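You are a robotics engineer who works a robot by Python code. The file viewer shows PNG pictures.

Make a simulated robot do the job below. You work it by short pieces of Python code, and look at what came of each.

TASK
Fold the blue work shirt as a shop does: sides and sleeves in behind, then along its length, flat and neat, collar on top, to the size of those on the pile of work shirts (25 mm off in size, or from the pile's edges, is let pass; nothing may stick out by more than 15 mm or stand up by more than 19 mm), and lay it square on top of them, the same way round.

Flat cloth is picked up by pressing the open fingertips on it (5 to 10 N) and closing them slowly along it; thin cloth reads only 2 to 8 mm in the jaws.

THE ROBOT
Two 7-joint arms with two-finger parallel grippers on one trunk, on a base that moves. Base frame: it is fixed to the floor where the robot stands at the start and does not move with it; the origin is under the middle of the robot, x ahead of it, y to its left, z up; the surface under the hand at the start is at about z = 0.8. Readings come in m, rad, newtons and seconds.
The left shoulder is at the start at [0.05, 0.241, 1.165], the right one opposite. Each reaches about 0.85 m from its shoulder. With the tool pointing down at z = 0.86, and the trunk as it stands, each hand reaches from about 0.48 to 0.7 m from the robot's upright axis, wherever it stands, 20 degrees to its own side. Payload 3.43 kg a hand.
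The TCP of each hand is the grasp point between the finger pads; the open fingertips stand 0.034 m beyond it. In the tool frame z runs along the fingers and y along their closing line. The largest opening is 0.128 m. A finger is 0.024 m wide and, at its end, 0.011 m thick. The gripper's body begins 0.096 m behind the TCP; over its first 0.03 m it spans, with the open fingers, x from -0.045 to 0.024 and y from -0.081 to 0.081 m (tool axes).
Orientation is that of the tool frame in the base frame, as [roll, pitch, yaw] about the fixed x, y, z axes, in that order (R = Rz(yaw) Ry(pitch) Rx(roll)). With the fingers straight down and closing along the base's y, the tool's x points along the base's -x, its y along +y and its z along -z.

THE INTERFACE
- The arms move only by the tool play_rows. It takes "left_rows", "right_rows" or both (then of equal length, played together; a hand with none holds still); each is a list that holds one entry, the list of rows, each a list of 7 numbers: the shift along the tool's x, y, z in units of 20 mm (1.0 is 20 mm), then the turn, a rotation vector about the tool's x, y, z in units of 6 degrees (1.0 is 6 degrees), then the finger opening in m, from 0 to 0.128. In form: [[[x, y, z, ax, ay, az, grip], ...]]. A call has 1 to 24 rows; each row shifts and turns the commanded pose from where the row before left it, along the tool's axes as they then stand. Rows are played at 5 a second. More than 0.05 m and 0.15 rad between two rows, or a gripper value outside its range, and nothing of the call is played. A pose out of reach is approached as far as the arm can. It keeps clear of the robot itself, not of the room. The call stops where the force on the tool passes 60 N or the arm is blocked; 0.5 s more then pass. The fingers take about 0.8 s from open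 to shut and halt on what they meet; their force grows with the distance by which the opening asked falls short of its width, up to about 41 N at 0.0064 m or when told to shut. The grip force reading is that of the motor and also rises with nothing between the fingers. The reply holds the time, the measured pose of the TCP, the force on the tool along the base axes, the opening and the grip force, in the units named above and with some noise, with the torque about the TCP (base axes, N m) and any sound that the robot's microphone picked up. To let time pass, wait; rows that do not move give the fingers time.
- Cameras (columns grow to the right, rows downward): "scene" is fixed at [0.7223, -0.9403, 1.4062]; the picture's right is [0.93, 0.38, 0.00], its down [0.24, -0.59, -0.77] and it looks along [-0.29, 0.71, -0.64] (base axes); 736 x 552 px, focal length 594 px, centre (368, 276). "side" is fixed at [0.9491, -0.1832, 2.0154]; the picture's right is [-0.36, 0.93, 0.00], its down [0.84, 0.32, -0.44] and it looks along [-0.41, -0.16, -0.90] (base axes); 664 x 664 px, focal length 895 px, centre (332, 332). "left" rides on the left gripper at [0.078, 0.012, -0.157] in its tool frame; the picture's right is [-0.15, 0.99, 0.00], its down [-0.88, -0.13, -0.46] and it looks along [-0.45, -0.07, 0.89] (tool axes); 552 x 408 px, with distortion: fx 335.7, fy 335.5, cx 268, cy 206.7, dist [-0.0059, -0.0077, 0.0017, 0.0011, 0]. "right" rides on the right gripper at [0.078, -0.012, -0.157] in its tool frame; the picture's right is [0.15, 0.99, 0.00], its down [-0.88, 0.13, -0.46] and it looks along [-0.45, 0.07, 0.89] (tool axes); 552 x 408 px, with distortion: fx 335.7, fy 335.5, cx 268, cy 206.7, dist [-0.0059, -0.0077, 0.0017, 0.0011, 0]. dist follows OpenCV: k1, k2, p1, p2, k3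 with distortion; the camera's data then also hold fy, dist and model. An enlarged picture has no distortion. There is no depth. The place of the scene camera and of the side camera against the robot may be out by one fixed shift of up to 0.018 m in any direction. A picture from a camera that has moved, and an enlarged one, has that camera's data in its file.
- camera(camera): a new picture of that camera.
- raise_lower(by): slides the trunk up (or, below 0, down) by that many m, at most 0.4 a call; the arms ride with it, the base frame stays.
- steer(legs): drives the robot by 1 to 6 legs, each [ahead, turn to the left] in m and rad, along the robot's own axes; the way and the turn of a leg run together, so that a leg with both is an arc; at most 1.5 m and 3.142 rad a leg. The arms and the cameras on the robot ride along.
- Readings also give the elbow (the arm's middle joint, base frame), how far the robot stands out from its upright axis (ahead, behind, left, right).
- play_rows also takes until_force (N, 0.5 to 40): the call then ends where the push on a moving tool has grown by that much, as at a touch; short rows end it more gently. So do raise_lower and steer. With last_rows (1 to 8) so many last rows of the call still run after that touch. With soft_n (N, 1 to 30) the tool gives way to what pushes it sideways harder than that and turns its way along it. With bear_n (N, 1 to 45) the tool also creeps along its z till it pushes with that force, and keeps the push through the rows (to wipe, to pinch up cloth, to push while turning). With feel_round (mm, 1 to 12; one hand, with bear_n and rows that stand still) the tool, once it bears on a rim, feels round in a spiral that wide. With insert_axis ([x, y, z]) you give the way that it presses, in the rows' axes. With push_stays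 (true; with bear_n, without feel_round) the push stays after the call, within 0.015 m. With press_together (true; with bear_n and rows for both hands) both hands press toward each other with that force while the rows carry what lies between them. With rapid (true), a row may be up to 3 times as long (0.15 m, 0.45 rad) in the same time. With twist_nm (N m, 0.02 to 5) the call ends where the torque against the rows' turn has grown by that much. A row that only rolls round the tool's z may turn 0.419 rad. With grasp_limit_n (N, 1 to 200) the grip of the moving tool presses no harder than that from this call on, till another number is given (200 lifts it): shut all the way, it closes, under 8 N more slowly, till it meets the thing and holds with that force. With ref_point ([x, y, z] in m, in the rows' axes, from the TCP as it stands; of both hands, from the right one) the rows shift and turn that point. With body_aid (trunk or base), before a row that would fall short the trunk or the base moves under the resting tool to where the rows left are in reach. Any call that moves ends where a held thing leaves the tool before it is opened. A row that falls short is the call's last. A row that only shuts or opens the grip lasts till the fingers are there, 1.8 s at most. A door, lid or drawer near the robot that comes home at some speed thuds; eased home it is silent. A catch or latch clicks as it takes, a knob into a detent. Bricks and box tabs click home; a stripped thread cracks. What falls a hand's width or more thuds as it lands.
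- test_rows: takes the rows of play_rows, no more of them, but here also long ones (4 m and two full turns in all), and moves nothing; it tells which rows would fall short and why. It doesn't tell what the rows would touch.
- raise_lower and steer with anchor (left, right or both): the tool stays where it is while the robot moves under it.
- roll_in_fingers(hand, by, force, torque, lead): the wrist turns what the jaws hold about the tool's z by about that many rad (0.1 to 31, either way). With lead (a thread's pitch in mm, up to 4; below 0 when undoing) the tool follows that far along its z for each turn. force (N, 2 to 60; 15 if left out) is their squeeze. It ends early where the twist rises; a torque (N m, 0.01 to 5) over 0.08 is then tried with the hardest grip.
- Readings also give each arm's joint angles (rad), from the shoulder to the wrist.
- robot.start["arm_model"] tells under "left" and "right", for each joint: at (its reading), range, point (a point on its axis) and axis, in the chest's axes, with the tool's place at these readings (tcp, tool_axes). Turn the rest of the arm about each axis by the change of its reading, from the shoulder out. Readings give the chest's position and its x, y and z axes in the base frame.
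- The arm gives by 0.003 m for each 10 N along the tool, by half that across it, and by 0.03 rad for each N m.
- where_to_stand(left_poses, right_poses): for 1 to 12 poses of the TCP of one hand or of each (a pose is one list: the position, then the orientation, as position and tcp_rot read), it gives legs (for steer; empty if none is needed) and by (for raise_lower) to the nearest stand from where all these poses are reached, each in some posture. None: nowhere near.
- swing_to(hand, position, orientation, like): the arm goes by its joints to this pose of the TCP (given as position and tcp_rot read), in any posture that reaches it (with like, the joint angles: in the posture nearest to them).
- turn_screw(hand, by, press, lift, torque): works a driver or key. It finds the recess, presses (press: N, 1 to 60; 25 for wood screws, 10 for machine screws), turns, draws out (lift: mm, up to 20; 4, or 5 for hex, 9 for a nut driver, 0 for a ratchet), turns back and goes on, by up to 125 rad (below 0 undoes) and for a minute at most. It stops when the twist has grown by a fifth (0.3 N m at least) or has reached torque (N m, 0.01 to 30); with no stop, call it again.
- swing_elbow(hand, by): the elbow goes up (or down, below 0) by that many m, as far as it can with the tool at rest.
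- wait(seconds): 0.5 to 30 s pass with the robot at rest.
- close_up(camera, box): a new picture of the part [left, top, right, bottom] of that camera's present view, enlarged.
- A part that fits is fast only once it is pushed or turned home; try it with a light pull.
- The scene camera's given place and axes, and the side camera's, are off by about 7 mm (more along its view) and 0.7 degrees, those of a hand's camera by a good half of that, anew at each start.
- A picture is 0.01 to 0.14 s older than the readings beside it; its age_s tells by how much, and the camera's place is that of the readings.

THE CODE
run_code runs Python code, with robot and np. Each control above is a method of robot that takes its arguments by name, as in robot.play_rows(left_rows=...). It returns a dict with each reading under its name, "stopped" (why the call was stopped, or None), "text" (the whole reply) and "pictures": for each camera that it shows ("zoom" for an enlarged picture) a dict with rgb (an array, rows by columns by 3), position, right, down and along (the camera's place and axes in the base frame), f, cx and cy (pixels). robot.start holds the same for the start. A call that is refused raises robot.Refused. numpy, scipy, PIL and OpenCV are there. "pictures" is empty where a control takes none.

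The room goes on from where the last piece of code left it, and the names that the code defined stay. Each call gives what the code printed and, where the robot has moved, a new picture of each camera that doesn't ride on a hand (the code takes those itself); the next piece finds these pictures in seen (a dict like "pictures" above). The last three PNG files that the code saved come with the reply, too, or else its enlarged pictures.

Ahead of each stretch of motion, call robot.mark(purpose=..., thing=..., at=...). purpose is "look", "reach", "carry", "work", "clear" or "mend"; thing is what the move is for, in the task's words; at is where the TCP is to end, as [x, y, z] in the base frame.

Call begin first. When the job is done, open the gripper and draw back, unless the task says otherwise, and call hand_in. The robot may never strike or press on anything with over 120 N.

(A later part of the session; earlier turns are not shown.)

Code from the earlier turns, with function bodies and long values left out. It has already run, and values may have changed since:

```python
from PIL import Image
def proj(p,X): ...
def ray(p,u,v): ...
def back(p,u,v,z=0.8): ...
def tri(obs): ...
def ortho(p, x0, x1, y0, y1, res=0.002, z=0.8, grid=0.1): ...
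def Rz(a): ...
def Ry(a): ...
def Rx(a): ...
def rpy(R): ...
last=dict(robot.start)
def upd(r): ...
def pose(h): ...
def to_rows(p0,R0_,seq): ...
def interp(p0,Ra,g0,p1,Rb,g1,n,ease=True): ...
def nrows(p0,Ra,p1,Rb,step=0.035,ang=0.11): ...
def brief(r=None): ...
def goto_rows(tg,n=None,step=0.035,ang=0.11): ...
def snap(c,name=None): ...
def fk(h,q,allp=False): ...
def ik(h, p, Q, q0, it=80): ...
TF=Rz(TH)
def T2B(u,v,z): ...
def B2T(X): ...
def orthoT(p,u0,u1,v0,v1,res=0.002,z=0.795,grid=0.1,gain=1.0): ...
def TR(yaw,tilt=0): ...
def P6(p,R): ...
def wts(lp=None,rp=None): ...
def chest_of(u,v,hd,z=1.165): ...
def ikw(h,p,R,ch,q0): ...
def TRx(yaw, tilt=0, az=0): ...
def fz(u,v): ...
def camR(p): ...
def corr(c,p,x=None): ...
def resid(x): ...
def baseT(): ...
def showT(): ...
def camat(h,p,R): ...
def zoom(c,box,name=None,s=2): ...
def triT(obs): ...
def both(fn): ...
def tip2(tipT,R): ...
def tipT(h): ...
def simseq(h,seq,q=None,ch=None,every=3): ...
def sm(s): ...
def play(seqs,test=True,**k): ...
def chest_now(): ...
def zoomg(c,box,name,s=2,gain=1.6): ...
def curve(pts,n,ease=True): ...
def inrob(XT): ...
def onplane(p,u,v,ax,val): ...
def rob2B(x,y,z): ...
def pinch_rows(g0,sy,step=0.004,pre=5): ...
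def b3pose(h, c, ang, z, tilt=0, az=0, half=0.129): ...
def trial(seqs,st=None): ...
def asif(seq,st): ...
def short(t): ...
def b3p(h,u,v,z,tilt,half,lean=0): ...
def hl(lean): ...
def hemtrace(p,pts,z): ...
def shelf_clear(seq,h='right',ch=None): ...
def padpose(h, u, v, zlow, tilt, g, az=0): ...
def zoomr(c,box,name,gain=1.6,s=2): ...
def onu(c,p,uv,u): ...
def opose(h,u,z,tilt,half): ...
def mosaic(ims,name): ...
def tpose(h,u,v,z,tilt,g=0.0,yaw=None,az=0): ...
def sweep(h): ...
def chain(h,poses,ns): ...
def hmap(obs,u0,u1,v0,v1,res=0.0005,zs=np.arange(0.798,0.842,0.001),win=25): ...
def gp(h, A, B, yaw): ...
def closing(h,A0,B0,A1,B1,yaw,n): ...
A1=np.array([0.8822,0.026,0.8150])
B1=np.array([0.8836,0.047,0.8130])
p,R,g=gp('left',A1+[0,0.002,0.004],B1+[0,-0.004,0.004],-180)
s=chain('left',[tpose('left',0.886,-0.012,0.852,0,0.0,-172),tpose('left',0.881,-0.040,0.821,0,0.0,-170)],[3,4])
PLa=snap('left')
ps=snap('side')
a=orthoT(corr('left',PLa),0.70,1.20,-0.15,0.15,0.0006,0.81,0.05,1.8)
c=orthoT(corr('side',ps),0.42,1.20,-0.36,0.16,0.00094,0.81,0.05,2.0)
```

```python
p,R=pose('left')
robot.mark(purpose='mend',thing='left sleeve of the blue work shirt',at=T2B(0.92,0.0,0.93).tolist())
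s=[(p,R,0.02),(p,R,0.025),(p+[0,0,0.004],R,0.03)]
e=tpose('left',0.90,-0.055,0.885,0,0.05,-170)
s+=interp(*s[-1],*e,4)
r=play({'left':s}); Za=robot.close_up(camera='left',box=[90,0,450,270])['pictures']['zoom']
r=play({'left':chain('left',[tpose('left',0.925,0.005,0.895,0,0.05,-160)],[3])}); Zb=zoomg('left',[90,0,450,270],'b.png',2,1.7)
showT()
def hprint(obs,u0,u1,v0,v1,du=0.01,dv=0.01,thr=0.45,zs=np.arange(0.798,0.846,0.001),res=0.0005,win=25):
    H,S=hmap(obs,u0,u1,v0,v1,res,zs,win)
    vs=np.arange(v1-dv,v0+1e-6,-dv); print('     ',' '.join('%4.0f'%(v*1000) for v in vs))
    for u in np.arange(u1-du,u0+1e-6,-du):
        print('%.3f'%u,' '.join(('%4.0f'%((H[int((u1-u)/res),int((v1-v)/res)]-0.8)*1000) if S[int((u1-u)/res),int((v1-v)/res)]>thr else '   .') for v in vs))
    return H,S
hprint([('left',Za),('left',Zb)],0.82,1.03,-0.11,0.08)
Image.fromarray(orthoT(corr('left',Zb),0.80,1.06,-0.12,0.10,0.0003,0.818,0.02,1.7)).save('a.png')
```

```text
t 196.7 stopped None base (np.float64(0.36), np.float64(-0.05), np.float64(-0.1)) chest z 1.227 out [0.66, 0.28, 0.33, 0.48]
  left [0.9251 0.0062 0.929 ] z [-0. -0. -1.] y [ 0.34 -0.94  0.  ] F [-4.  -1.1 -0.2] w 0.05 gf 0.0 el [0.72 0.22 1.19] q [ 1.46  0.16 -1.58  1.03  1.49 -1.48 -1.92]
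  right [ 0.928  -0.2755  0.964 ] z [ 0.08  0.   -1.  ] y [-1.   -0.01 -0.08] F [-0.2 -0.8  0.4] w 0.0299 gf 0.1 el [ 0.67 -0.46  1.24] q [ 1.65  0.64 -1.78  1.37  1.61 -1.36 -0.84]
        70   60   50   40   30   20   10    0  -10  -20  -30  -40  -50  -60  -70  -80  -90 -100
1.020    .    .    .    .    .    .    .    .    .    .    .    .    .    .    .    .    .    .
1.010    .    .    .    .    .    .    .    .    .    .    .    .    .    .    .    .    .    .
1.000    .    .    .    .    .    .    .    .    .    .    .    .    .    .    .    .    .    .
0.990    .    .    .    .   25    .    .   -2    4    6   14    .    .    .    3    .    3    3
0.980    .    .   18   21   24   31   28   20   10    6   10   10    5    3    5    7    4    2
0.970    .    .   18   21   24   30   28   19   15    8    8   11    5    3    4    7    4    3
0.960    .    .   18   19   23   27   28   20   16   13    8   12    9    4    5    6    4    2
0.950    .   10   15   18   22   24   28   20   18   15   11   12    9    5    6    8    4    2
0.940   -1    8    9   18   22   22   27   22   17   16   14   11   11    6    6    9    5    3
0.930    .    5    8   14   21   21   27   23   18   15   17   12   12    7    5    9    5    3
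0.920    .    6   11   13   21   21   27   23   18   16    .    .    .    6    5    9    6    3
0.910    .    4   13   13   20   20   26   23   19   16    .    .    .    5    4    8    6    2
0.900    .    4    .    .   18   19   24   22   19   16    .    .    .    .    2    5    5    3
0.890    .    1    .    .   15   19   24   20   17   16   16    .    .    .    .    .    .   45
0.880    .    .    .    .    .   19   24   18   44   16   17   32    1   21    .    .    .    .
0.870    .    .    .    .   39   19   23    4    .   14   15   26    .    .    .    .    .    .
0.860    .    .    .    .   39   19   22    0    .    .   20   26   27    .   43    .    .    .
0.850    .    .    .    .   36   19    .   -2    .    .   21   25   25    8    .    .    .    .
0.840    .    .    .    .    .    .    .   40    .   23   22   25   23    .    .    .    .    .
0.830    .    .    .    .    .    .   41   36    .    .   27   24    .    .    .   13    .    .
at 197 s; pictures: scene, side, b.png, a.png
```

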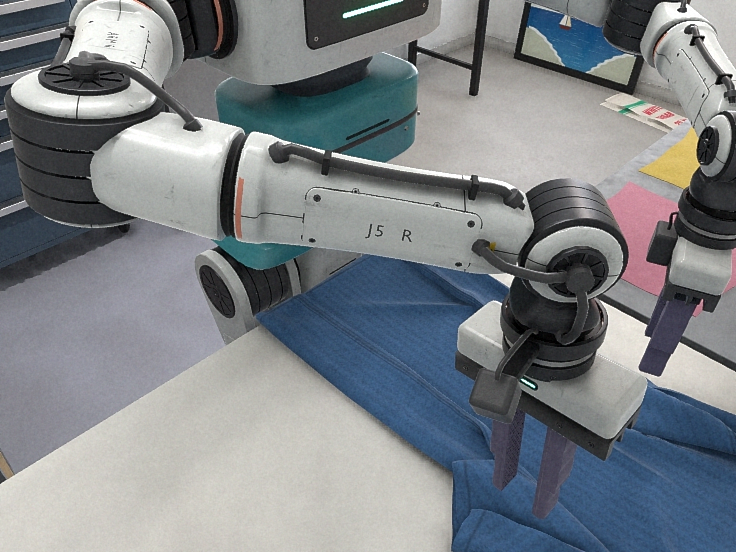

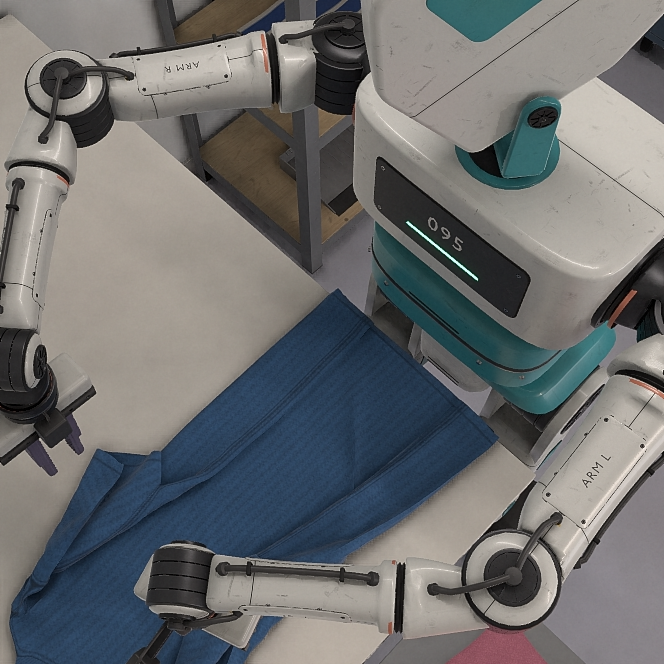

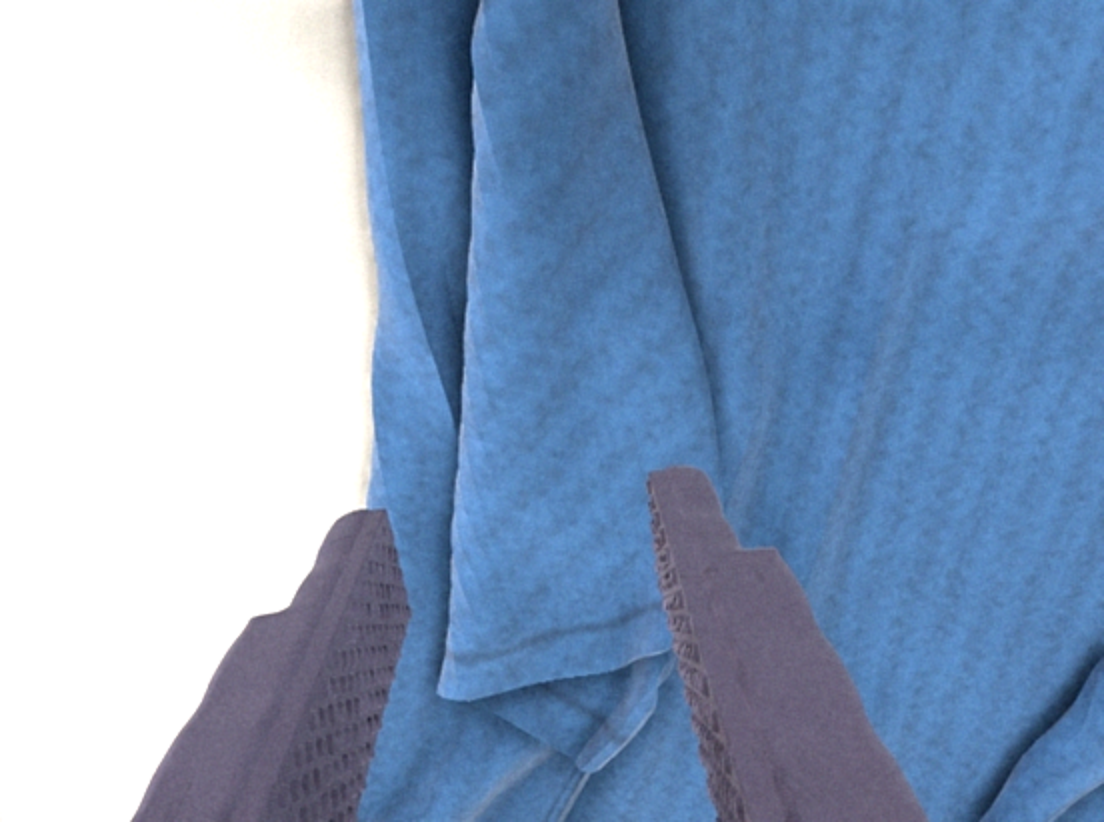

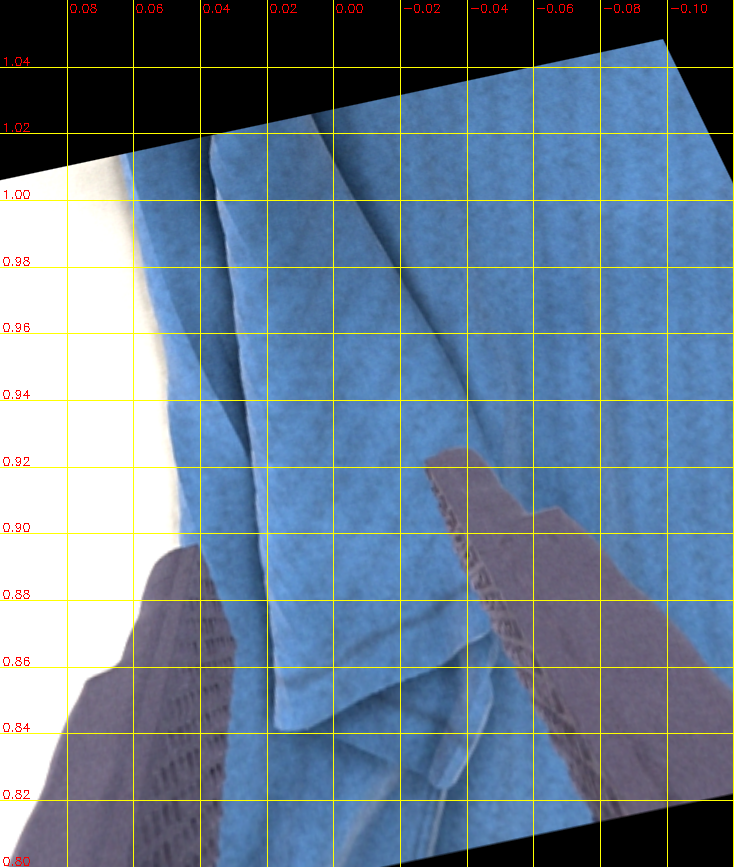

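```python
Image.fromarray(np.clip(Za['rgb']*1.7,0,255).astype(np.uint8)).resize((1104,822),Image.BICUBIC).save('b.png')
Image.fromarray(orthoT(corr('left',Za),0.80,1.02,-0.12,0.06,0.00025,0.815,0.02,1.7)).save('a.png')
Z4=zoomg('scene',[600,340,736,480],'c.png',s=1.5,gain=1.7)
```

```text
at 197 s; pictures: b.png, a.png, c.png
```

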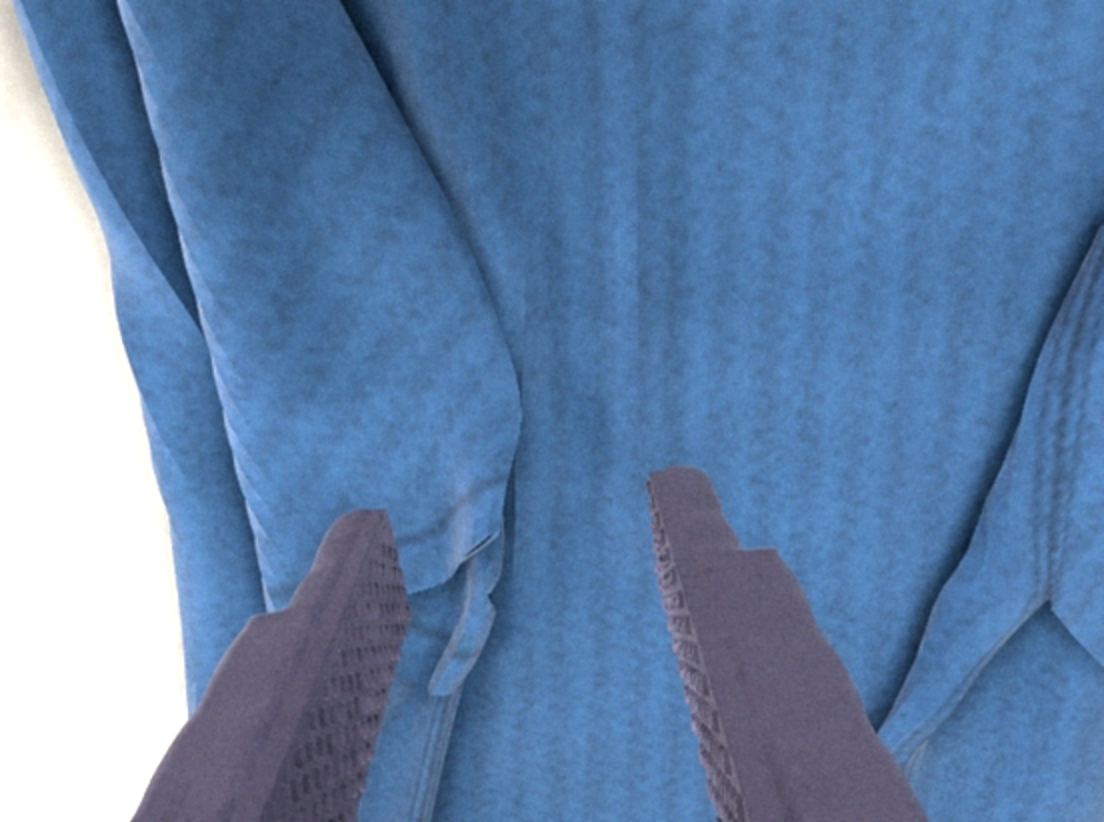

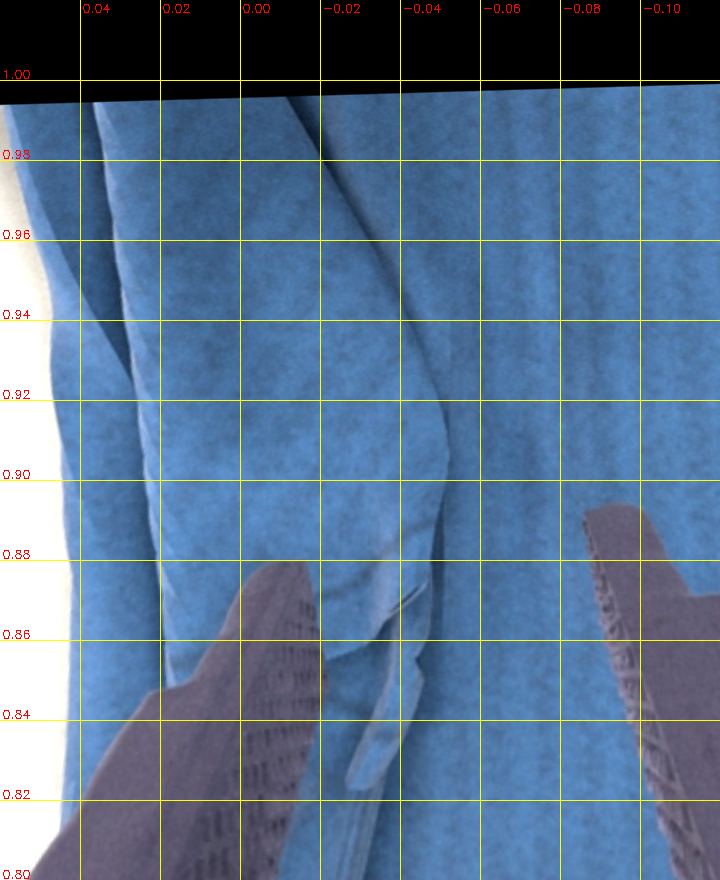

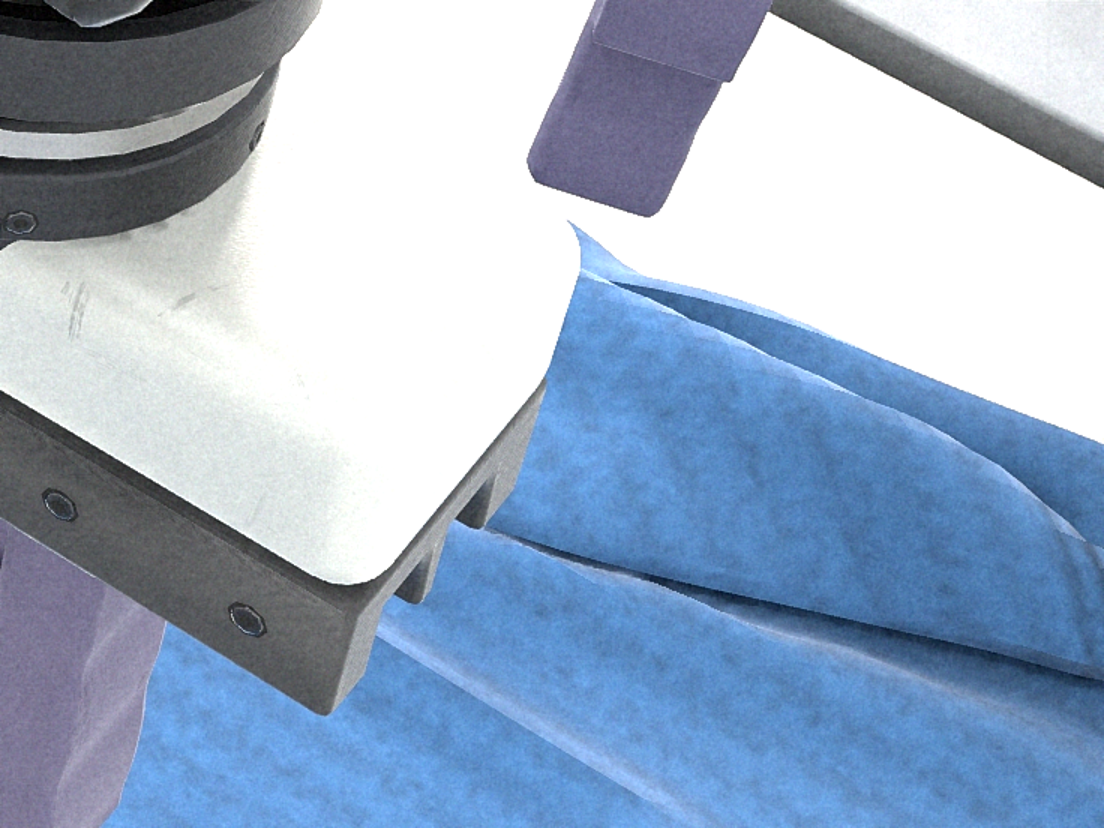

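```python
def lpose(h,u,v,z,lean,waz,yaw=None,g=0.0):
    # tip centre at (u,v,z); the wrist leans by 'lean' toward azimuth waz
    return tpose(h,u,v,z,lean,g,yaw,waz+180)
La=lpose('left',0.795,0.020,0.822,20,115); Ra=lpose('right',0.892,-0.020,0.826,15,-100)
Lu=lpose('left',0.80,0.035,0.87,18,115,yaw=-97); Ru=lpose('right',0.895,-0.06,0.875,13,-100)
sl=chain('left',[Lu,La],[11,4]); sr=chain('right',[lpose('right',0.925,-0.24,0.925,6,-150,g=0.02),Ru,Ra],[4,7,4])
drag=interp(*Ra,*lpose('right',0.977,-0.119,0.808,14,-115),8)
print(short(trial({'left':sl+[sl[-1]]*8,'right':sr+drag})))
```

```text
every row is in reach
at 197 s; pictures: scene, side
```

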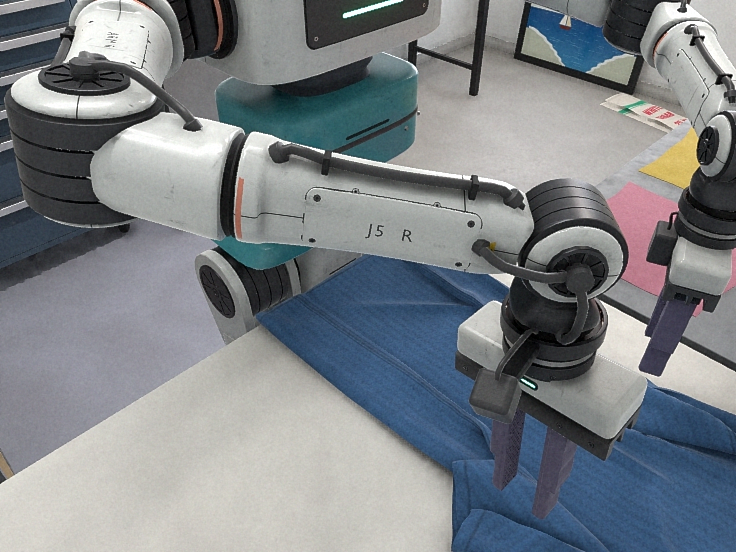

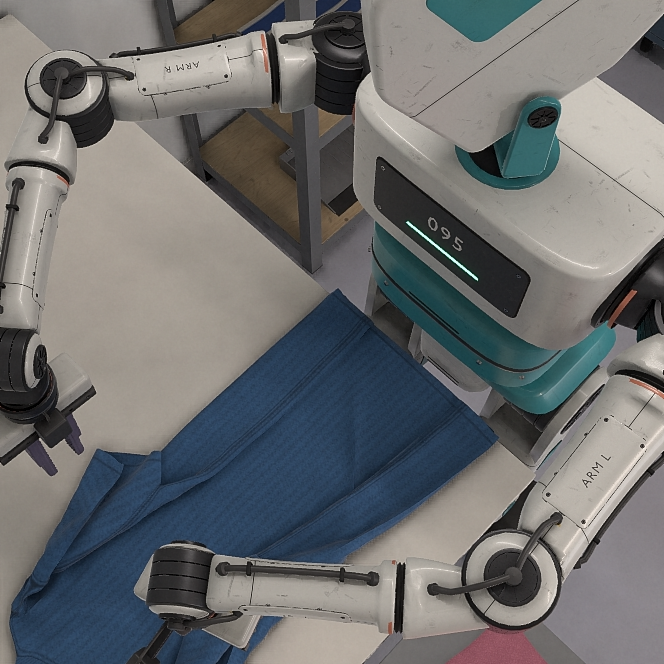

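```python
robot.mark(purpose='mend',thing='left sleeve of the blue work shirt',at=Ra[0].tolist())
r=play({'left':sl,'right':sr}); showT()
# left: down to the flap and hold
p,R=pose('left'); s=interp(p,R,0,La[0]+[0,0,-0.011],La[1],0,2)
r=play({'left':s+[s[-1]]*4},bear_n=9,push_stays=True); print(r['text'][:600]); showT()
pl=snap('left'); pr=snap('right'); mosaic([np.clip(pl['rgb']*1.6,0,255).astype(np.uint8),np.clip(pr['rgb']*1.6,0,255).astype(np.uint8)],'b.png')
```

```text
t 200.2 stopped None base (np.float64(0.36), np.float64(-0.05), np.float64(-0.1)) chest z 1.2269 out [0.59, 0.28, 0.48, 0.34]
  left [0.7899 0.0291 0.8532] z [ 0.15 -0.31 -0.94] y [0.99 0.02 0.15] F [-0.1  2.6  2.1] w 0.0 gf 31.1 el [0.64 0.37 1.12] q [ 1.15  0.69 -1.56  1.9   1.13 -1.09 -0.33]
  right [ 0.8902 -0.0293  0.8583] z [ 0.04  0.25 -0.97] y [-1.    0.01 -0.04] F [-1.8  0.5 -0.4] w 0.0 gf 31.4 el [ 0.71 -0.33  1.17] q [ 1.38  0.18 -1.74  1.18  1.58 -1.07 -0.58]
time_s: 201.7
left_position: [0.7344, -0.2943, 0.8408]
left_tcp_rot: [2.993, 0.311, 1.129]
left_force: [-0.9, 3.0, 5.2]
left_mean force: [-0.92, 2.33, 2.14]
left_still pressing with: 9
left_wrist_torque: [-0.34, 0.01, 0.09]
left_grip_width: 0.0
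left_grasp_force: 31.1
left_joint angles: [1.126, 0.682, -1.567, 1.868, 1.127, -1.07, -0.347]
left_elbow: [0.733, 0.08, 1.118]
right_position: [0.8013, -0.389, 0.8587]
right_tcp_rot: [-3.098, 0.257, -1.988]
right_force: [-1.3, 1.1, -0.5]
right_mean force: [-1.25, 1.2, -0.42]
right_wrist_torque: [-0.17, -0.41, 0.04]
right_grip_width: 0.0
right_grasp_forc
t 201.7 stopped None base (np.float64(0.36), np.float64(-0.05), np.float64(-0.1)) chest z 1.227 out [0.59, 0.28, 0.48, 0.34]
  left [0.7906 0.0299 0.8408] z [ 0.14 -0.31 -0.94] y [0.99 0.02 0.14] F [-2.   2.4  5.2] w 0.0 gf 31.1 el [0.64 0.37 1.12] q [ 1.13  0.68 -1.57  1.87  1.13 -1.07 -0.35]
  right [ 0.8902 -0.0295  0.8587] z [ 0.04  0.25 -0.97] y [-1.    0.01 -0.04] F [-1.6  0.5 -0.5] w 0.0 gf 31.8 el [ 0.71 -0.33  1.17] q [ 1.38  0.18 -1.74  1.18  1.58 -1.07 -0.58]
at 202 s; pictures: scene, side, b.png
```

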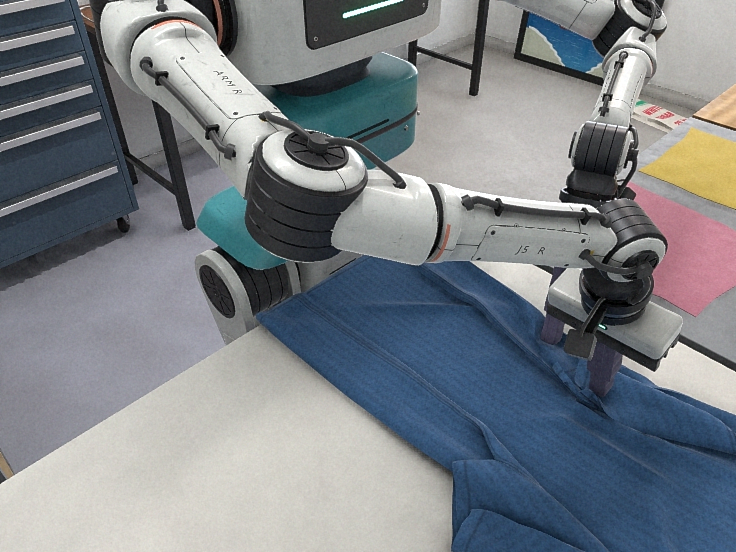

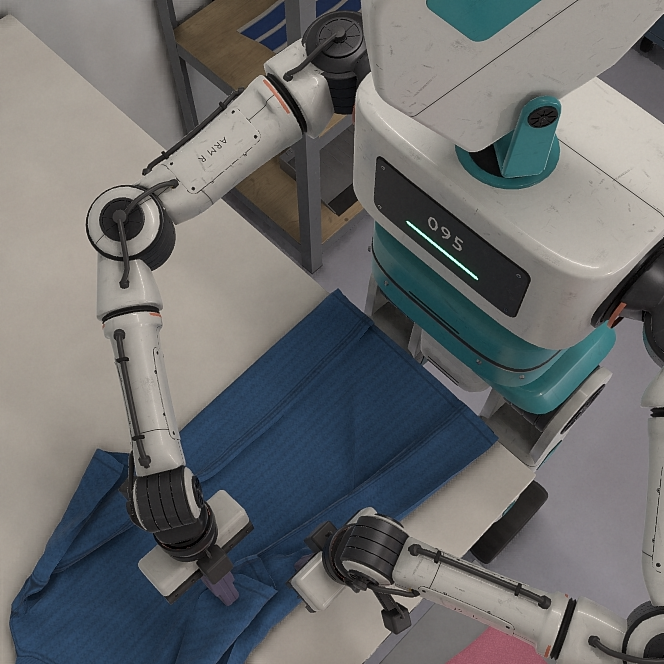

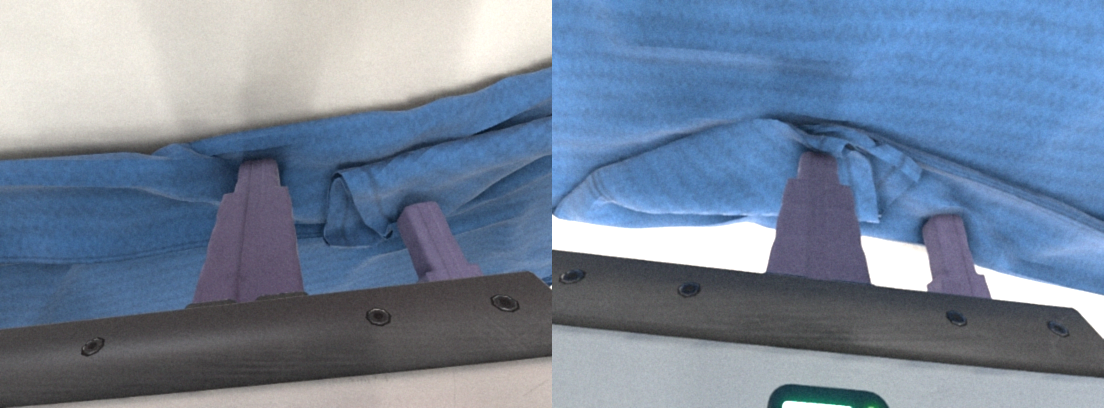

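```python
robot.mark(purpose='mend',thing='left sleeve of the blue work shirt',at=lpose('right',0.977,-0.119,0.808,14,-115)[0].tolist())
s=chain('right',[lpose('right',0.892,-0.020,0.8115,15,-100)],[3]); 
s+=[s[-1]]*2+interp(*s[-1],*lpose('right',0.918,-0.063,0.8095,14.5,-105),10,ease=False)
r=play({'right':s},bear_n=3); print(r['text'][:900]); showT()
pl=snap('left'); pr=snap('right'); mosaic([np.clip(pl['rgb']*1.6,0,255).astype(np.uint8),np.clip(pr['rgb']*1.6,0,255).astype(np.uint8)],'b.png')
Z4=zoomg('scene',[500,300,736,500],'c.png',s=1.4,gain=1.7)
```

```text
time_s: 205.2
left_position: [0.7347, -0.2957, 0.8404]
left_tcp_rot: [2.99, 0.312, 1.127]
left_force: [-0.6, 2.8, 8.0]
left_still pressing with: 9
left_wrist_torque: [-0.4, 0.04, 0.09]
left_grip_width: 0.0
left_grasp_force: 31.1
left_joint angles: [1.126, 0.679, -1.566, 1.862, 1.126, -1.068, -0.349]
left_elbow: [0.733, 0.079, 1.118]
right_position: [0.8077, -0.4352, 0.8404]
right_tcp_rot: [-3.075, 0.246, -1.977]
right_force: [-0.7, 2.2, 2.9]
right_wrist_torque: [0.16, -0.15, 0.13]
right_grip_width: 0.0
right_grasp_force: 31.2
right_joint angles: [1.34, 0.232, -1.726, 1.11, 1.573, -1.054, -0.703]
right_elbow: [0.509, -0.601, 1.154]
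right joints allow a turn about the tool's z of: [3.665, -2.269]
trunk travel left (down, up): [-0.398, 0.003]
robot x, y, heading: [0.3089, -0.1922, -0.421]
stands out: [0.61, 0.28, 0.48, 0.36]
chest position: [0.3081, -0.1925, 1.2269]
chest axes: [[0.9155, -0
t 205.2 stopped None base (np.float64(0.36), np.float64(-0.05), np.float64(-0.1)) chest z 1.2269 out [0.61, 0.28, 0.48, 0.36]
  left [0.7915 0.0287 0.8404] z [ 0.14 -0.31 -0.94] y [0.99 0.02 0.14] F [-1.7  2.3  8. ] w 0.0 gf 31.1 el [0.64 0.37 1.12] q [ 1.13  0.68 -1.57  1.86  1.13 -1.07 -0.35]
  right [ 0.9149 -0.0691  0.8404] z [ 0.06  0.24 -0.97] y [-1.    0.   -0.06] F [-1.5  1.7  2.9] w 0.0 gf 31.2 el [ 0.71 -0.34  1.15] q [ 1.34  0.23 -1.73  1.11  1.57 -1.05 -0.7 ]
at 205 s; pictures: scene, side, b.png, c.png
```

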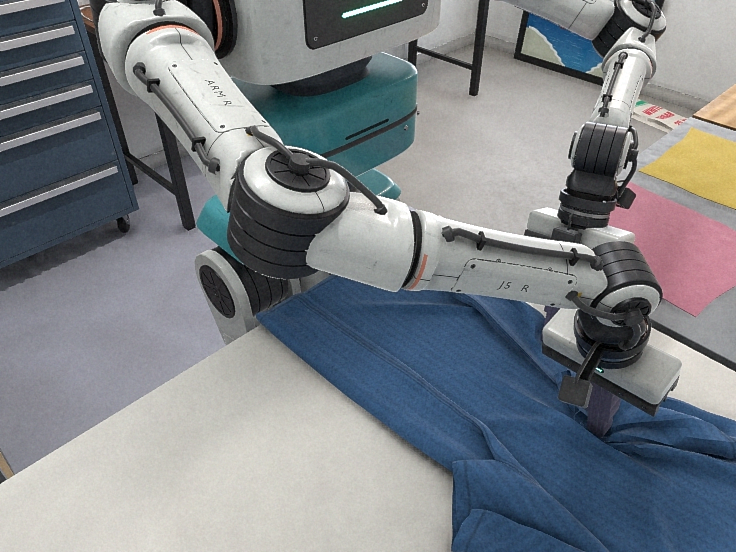

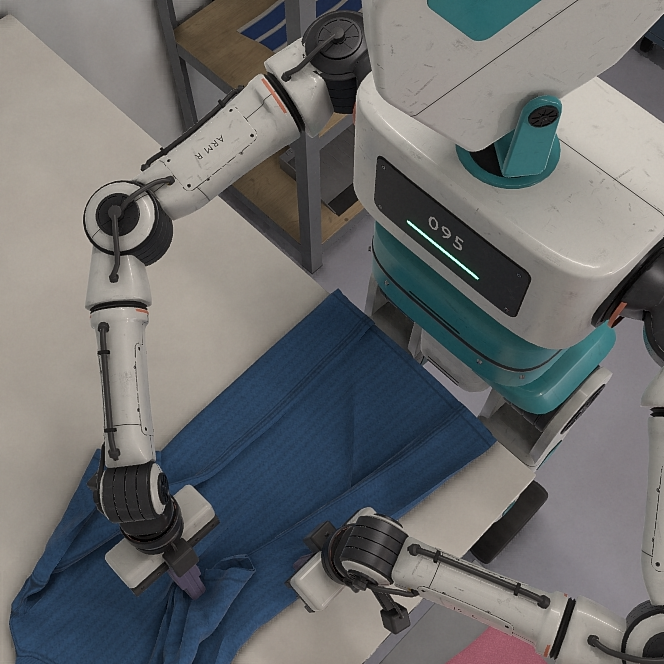

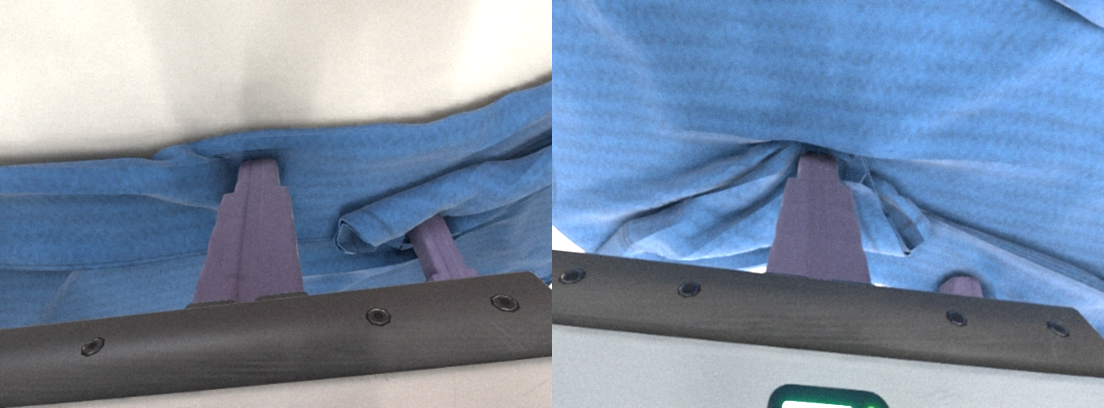

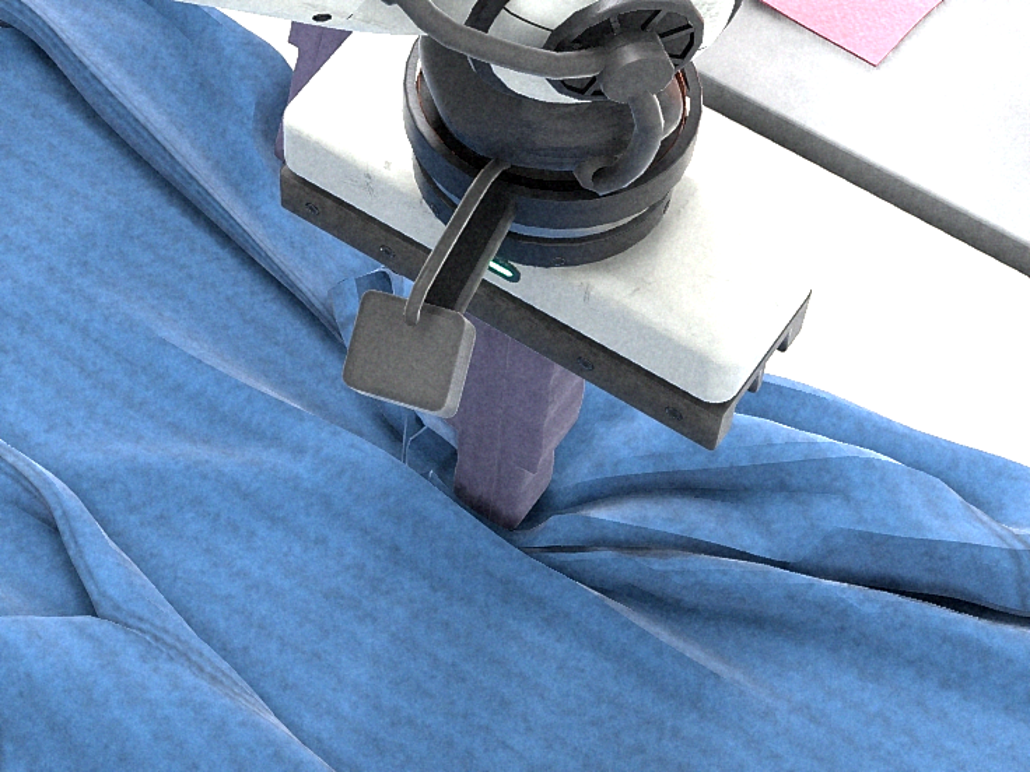

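```python
robot.mark(purpose='mend',thing='blue work shirt',at=lpose('right',0.888,0.002,0.808,15,-100)[0].tolist())
pr_,Rr=pose('right'); pl_,Rl=pose('left')
e=lpose('right',0.888,0.002,0.808,15,-100)
sr=interp(pr_,Rr,0,*e,10,ease=False)
sl=[(pl_,Rl,0.0)]*6+interp(pl_,Rl,0,pl_+TF@np.array([-0.003,0.018,0]),Rl,0,4,ease=False)
r=play({'left':sl,'right':sr},bear_n=4); showT()
# lift off: right back to the right, left up over the cuff
sr=chain('right',[lpose('right',0.886,-0.005,0.85,15,-100),lpose('right',0.90,-0.16,0.93,8,-120,g=0.03)],[3,7])
sl=chain('left',[lpose('left',0.795,0.045,0.86,18,115),lpose('left',0.86,0.075,0.905,5,115,yaw=-140,g=0.045)],[3,7])
r=play({'left':sl,'right':sr}); showT()
pl=snap('left'); pr=snap('right'); mosaic([np.clip(pl['rgb']*1.6,0,255).astype(np.uint8),np.clip(pr['rgb']*1.6,0,255).astype(np.uint8)],'b.png')
Za=robot.close_up(camera='left',box=[90,0,450,270])['pictures']['zoom']
ZRa=robot.close_up(camera='right',box=[90,0,450,270])['pictures']['zoom']
```

```text
t 207.8 stopped None base (np.float64(0.36), np.float64(-0.05), np.float64(-0.1)) chest z 1.2269 out [0.59, 0.28, 0.49, 0.32]
  left [0.7886 0.0457 0.8406] z [ 0.14 -0.31 -0.94] y [0.99 0.02 0.14] F [-1.9 -1.5  6.6] w 0.0 gf 30.3 el [0.63 0.38 1.12] q [ 1.12  0.74 -1.56  1.89  1.14 -1.05 -0.38]
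  right [ 0.8873 -0.0076  0.8414] z [ 0.04  0.25 -0.97] y [-1.    0.01 -0.04] F [ 0.1 -0.8  0.4] w 0.0 gf 31.3 el [ 0.71 -0.3   1.15] q [ 1.33  0.11 -1.72  1.1   1.53 -1.07 -0.57]
Traceback (most recent call last):
  File "code99", line 10, in <module>
    r=play({'left':sl,'right':sr}); showT()
  File "code22", line 19, in play
    r=upd(robot.play_rows(**kw,**k))
          ~~~~~~~~~~~~~~~^^^^^^^^^^
Refused: row 6 steps farther than a row can; nothing moved
at 208 s; pictures: scene, side
```

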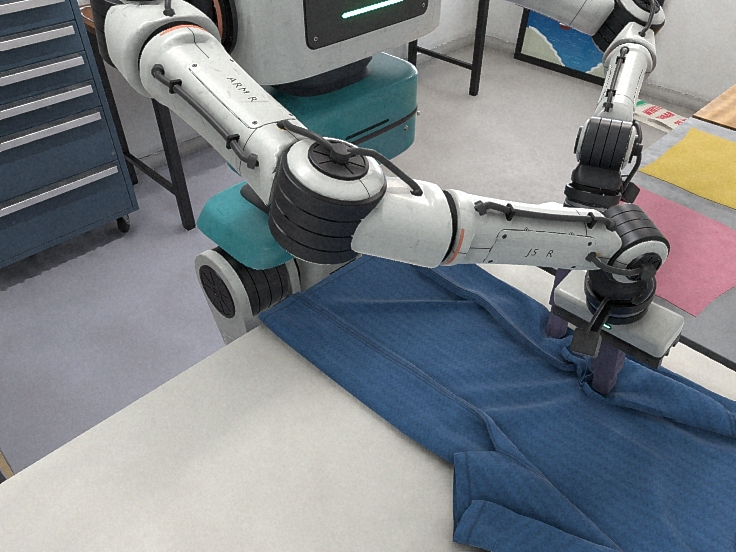

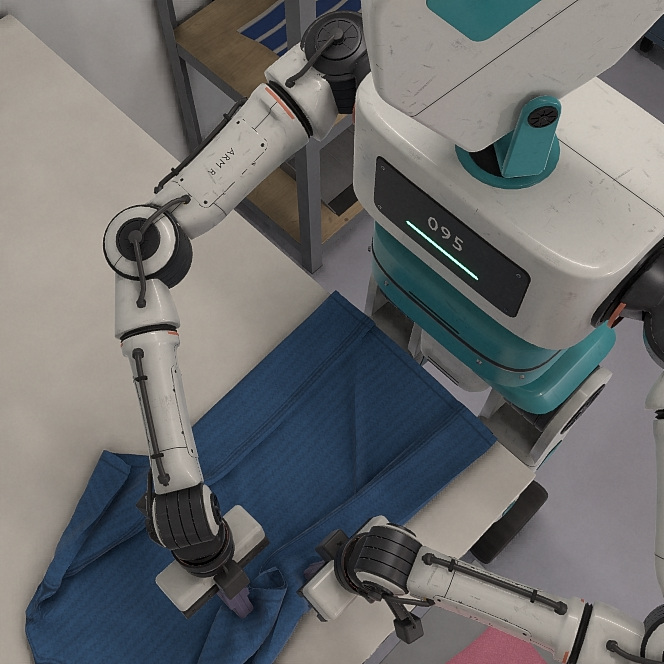

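```python
sr=chain('right',[lpose('right',0.886,-0.005,0.85,15,-100),lpose('right',0.90,-0.16,0.93,8,-120,g=0.03)],[3,9])
sl=chain('left',[lpose('left',0.795,0.045,0.86,18,115),lpose('left',0.86,0.075,0.905,5,115,yaw=-140,g=0.045)],[3,9])
r=play({'left':sl,'right':sr}); showT()
pl=snap('left'); pr=snap('right'); mosaic([np.clip(pl['rgb']*1.6,0,255).astype(np.uint8),np.clip(pr['rgb']*1.6,0,255).astype(np.uint8)],'b.png')
Za=zoomg('left',[90,0,450,270],'a.png',2,1.7)
ZRa=robot.close_up(camera='right',box=[90,0,450,270])['pictures']['zoom']
```

```text
t 211.1 stopped None base (np.float64(0.36), np.float64(-0.05), np.float64(-0.1)) chest z 1.2252 out [0.59, 0.28, 0.46, 0.44]
  left [0.8581 0.0794 0.9362] z [ 0.03 -0.08 -1.  ] y [ 0.64 -0.76  0.09] F [-2.8  0.2 -2. ] w 0.0452 gf 0.1 el [0.68 0.34 1.19] q [ 1.43  0.58 -1.55  1.6   1.47 -1.44 -1.42]
  right [ 0.8968 -0.1651  0.9628] z [ 0.08  0.13 -0.99] y [-1.    0.   -0.08] F [-0.1 -0.1  1. ] w 0.031 gf 0.0 el [ 0.69 -0.43  1.23] q [ 1.59  0.52 -1.69  1.48  1.61 -1.32 -0.62]
at 211 s; pictures: scene, side, b.png, a.png
```

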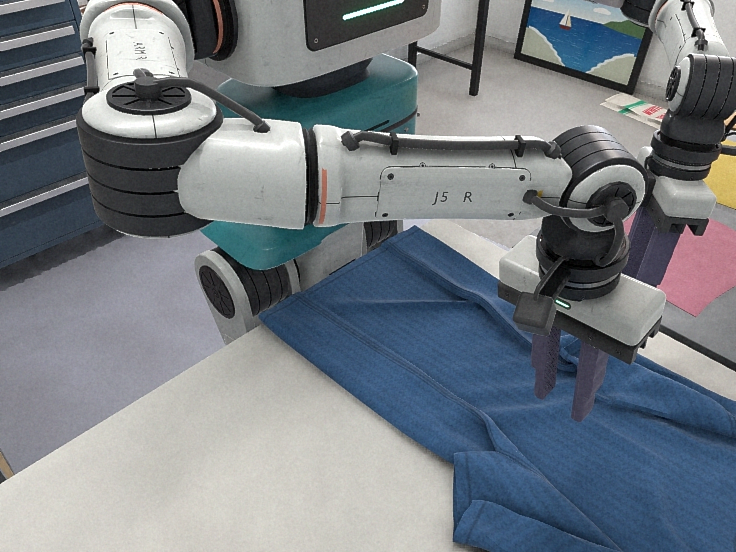

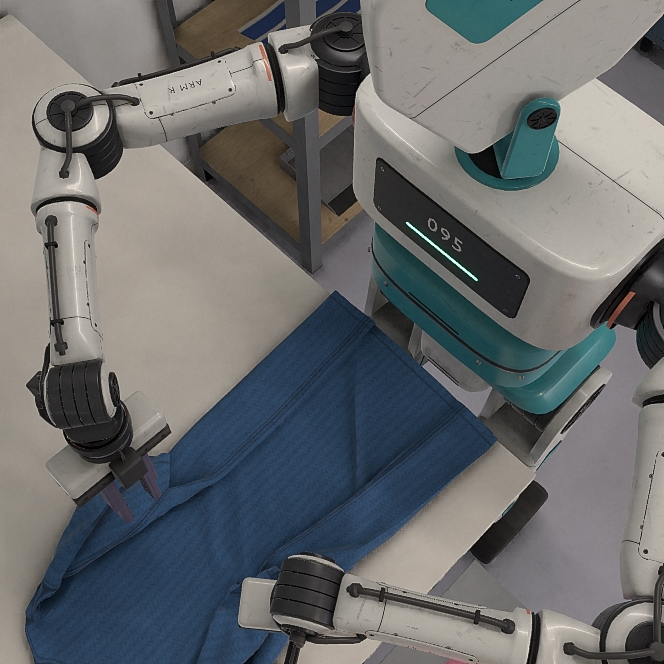

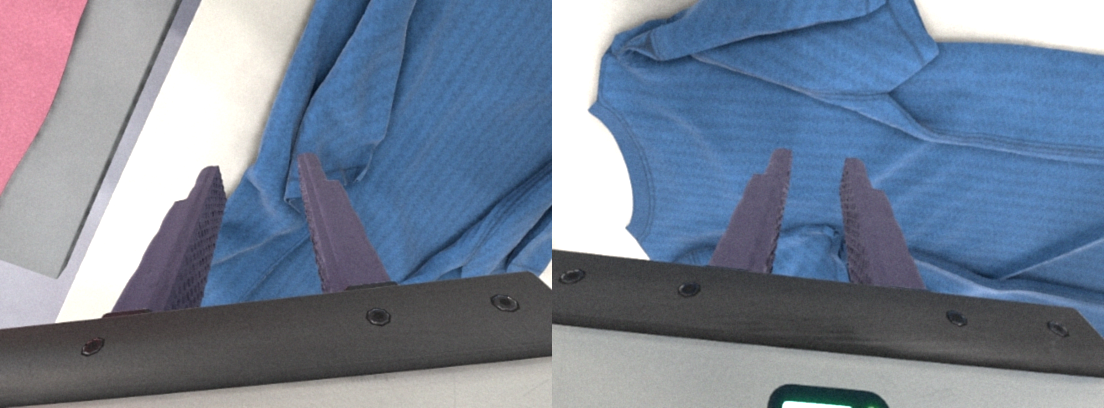

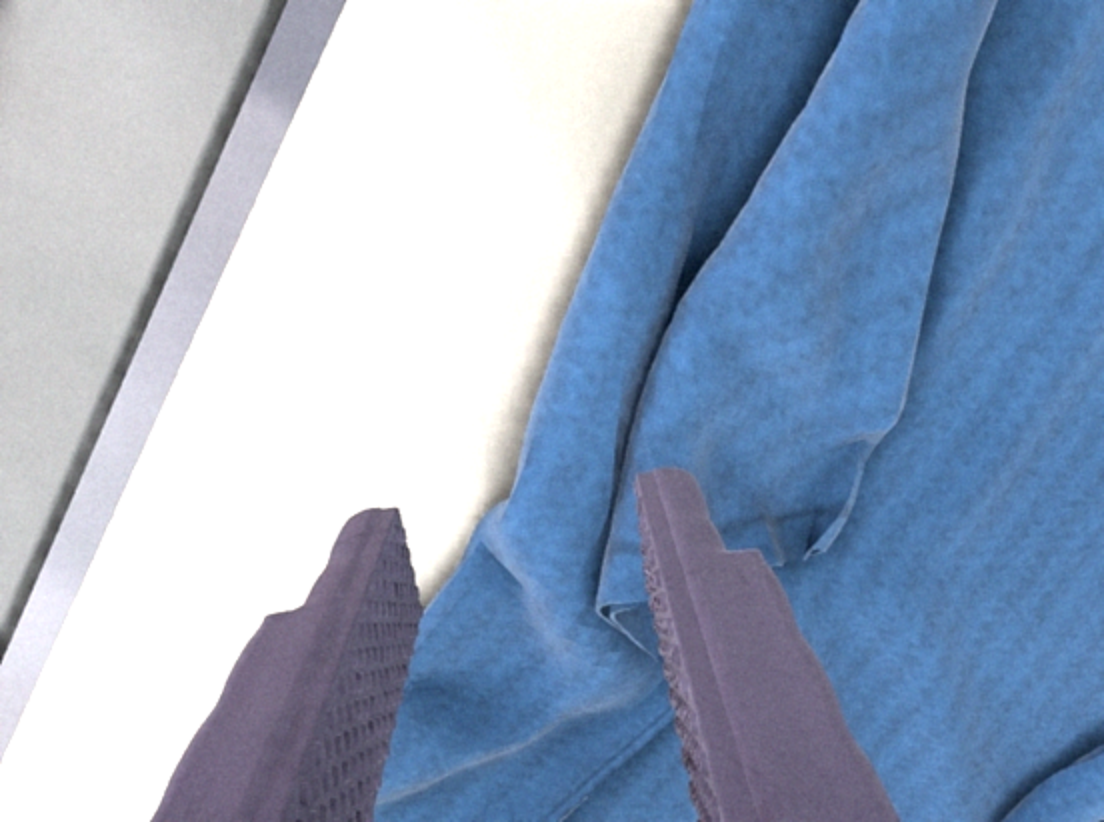

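```python
r=play({'left':chain('left',[tpose('left',0.885,0.012,0.875,0,0.055,-175)],[6])}); Zb=zoomg('left',[130,40,410,250],'b.png',2,1.7)
Zc=zoomg('right',[190,190,370,290],'c.png',2,1.7)
hprint([('left',Za),('left',Zb)],0.81,0.96,-0.07,0.09,zs=np.arange(0.798,0.85,0.001))
Image.fromarray(orthoT(corr('left',Zb),0.80,0.98,-0.08,0.10,0.0002,0.82,0.02,1.7)).save('a.png')
```

```text
80   70   60   50   40   30   20   10    0  -10  -20  -30  -40  -50  -60
0.950   17   17   22   22   31   27   19   18   12   12    8   48   36   25   14
0.940    .   17   21   21   31   27   19   18   14   12   10    3    3    4    6
0.930    .   18   19   19   31   27   25   18   17   14   14    3    3    4    5
0.920    .   18   18   18   29   27   25   20   17   18   13    .    2    4    5
0.910    3   49   18   18   26   22   20   16   15   15    .    8    3    4    6
0.900    .   49   20   20   26   21   18   14   11    9    8    7    3    3    5
0.890    3   49    .   21   27   25   18   15   11    7   13   11    3    3    4
0.880    4    .   25   24   26    .    .   15   11    9    7    .   35    4    5
0.870    2    .    .   25   26    .    .   23   23   20    .    .   11    5    7
0.860    .    .    .   26   28   37    .    .   49    .   35    .   11    .    7
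0.850    .    .    .   19   31   37    .    .   46    .    .    .    .    .   25
0.840    .    .    .   27   35   36   40    .   26    .    .    .    .    .    .
0.830    .    .    .    .    .    .   30   27   -1    .    .    .    .    .   -2
0.820    .    .    .   16   18   29   29   27   30    .    .   49    .    .    .
at 213 s; pictures: scene, side, b.png, c.png, a.png
```

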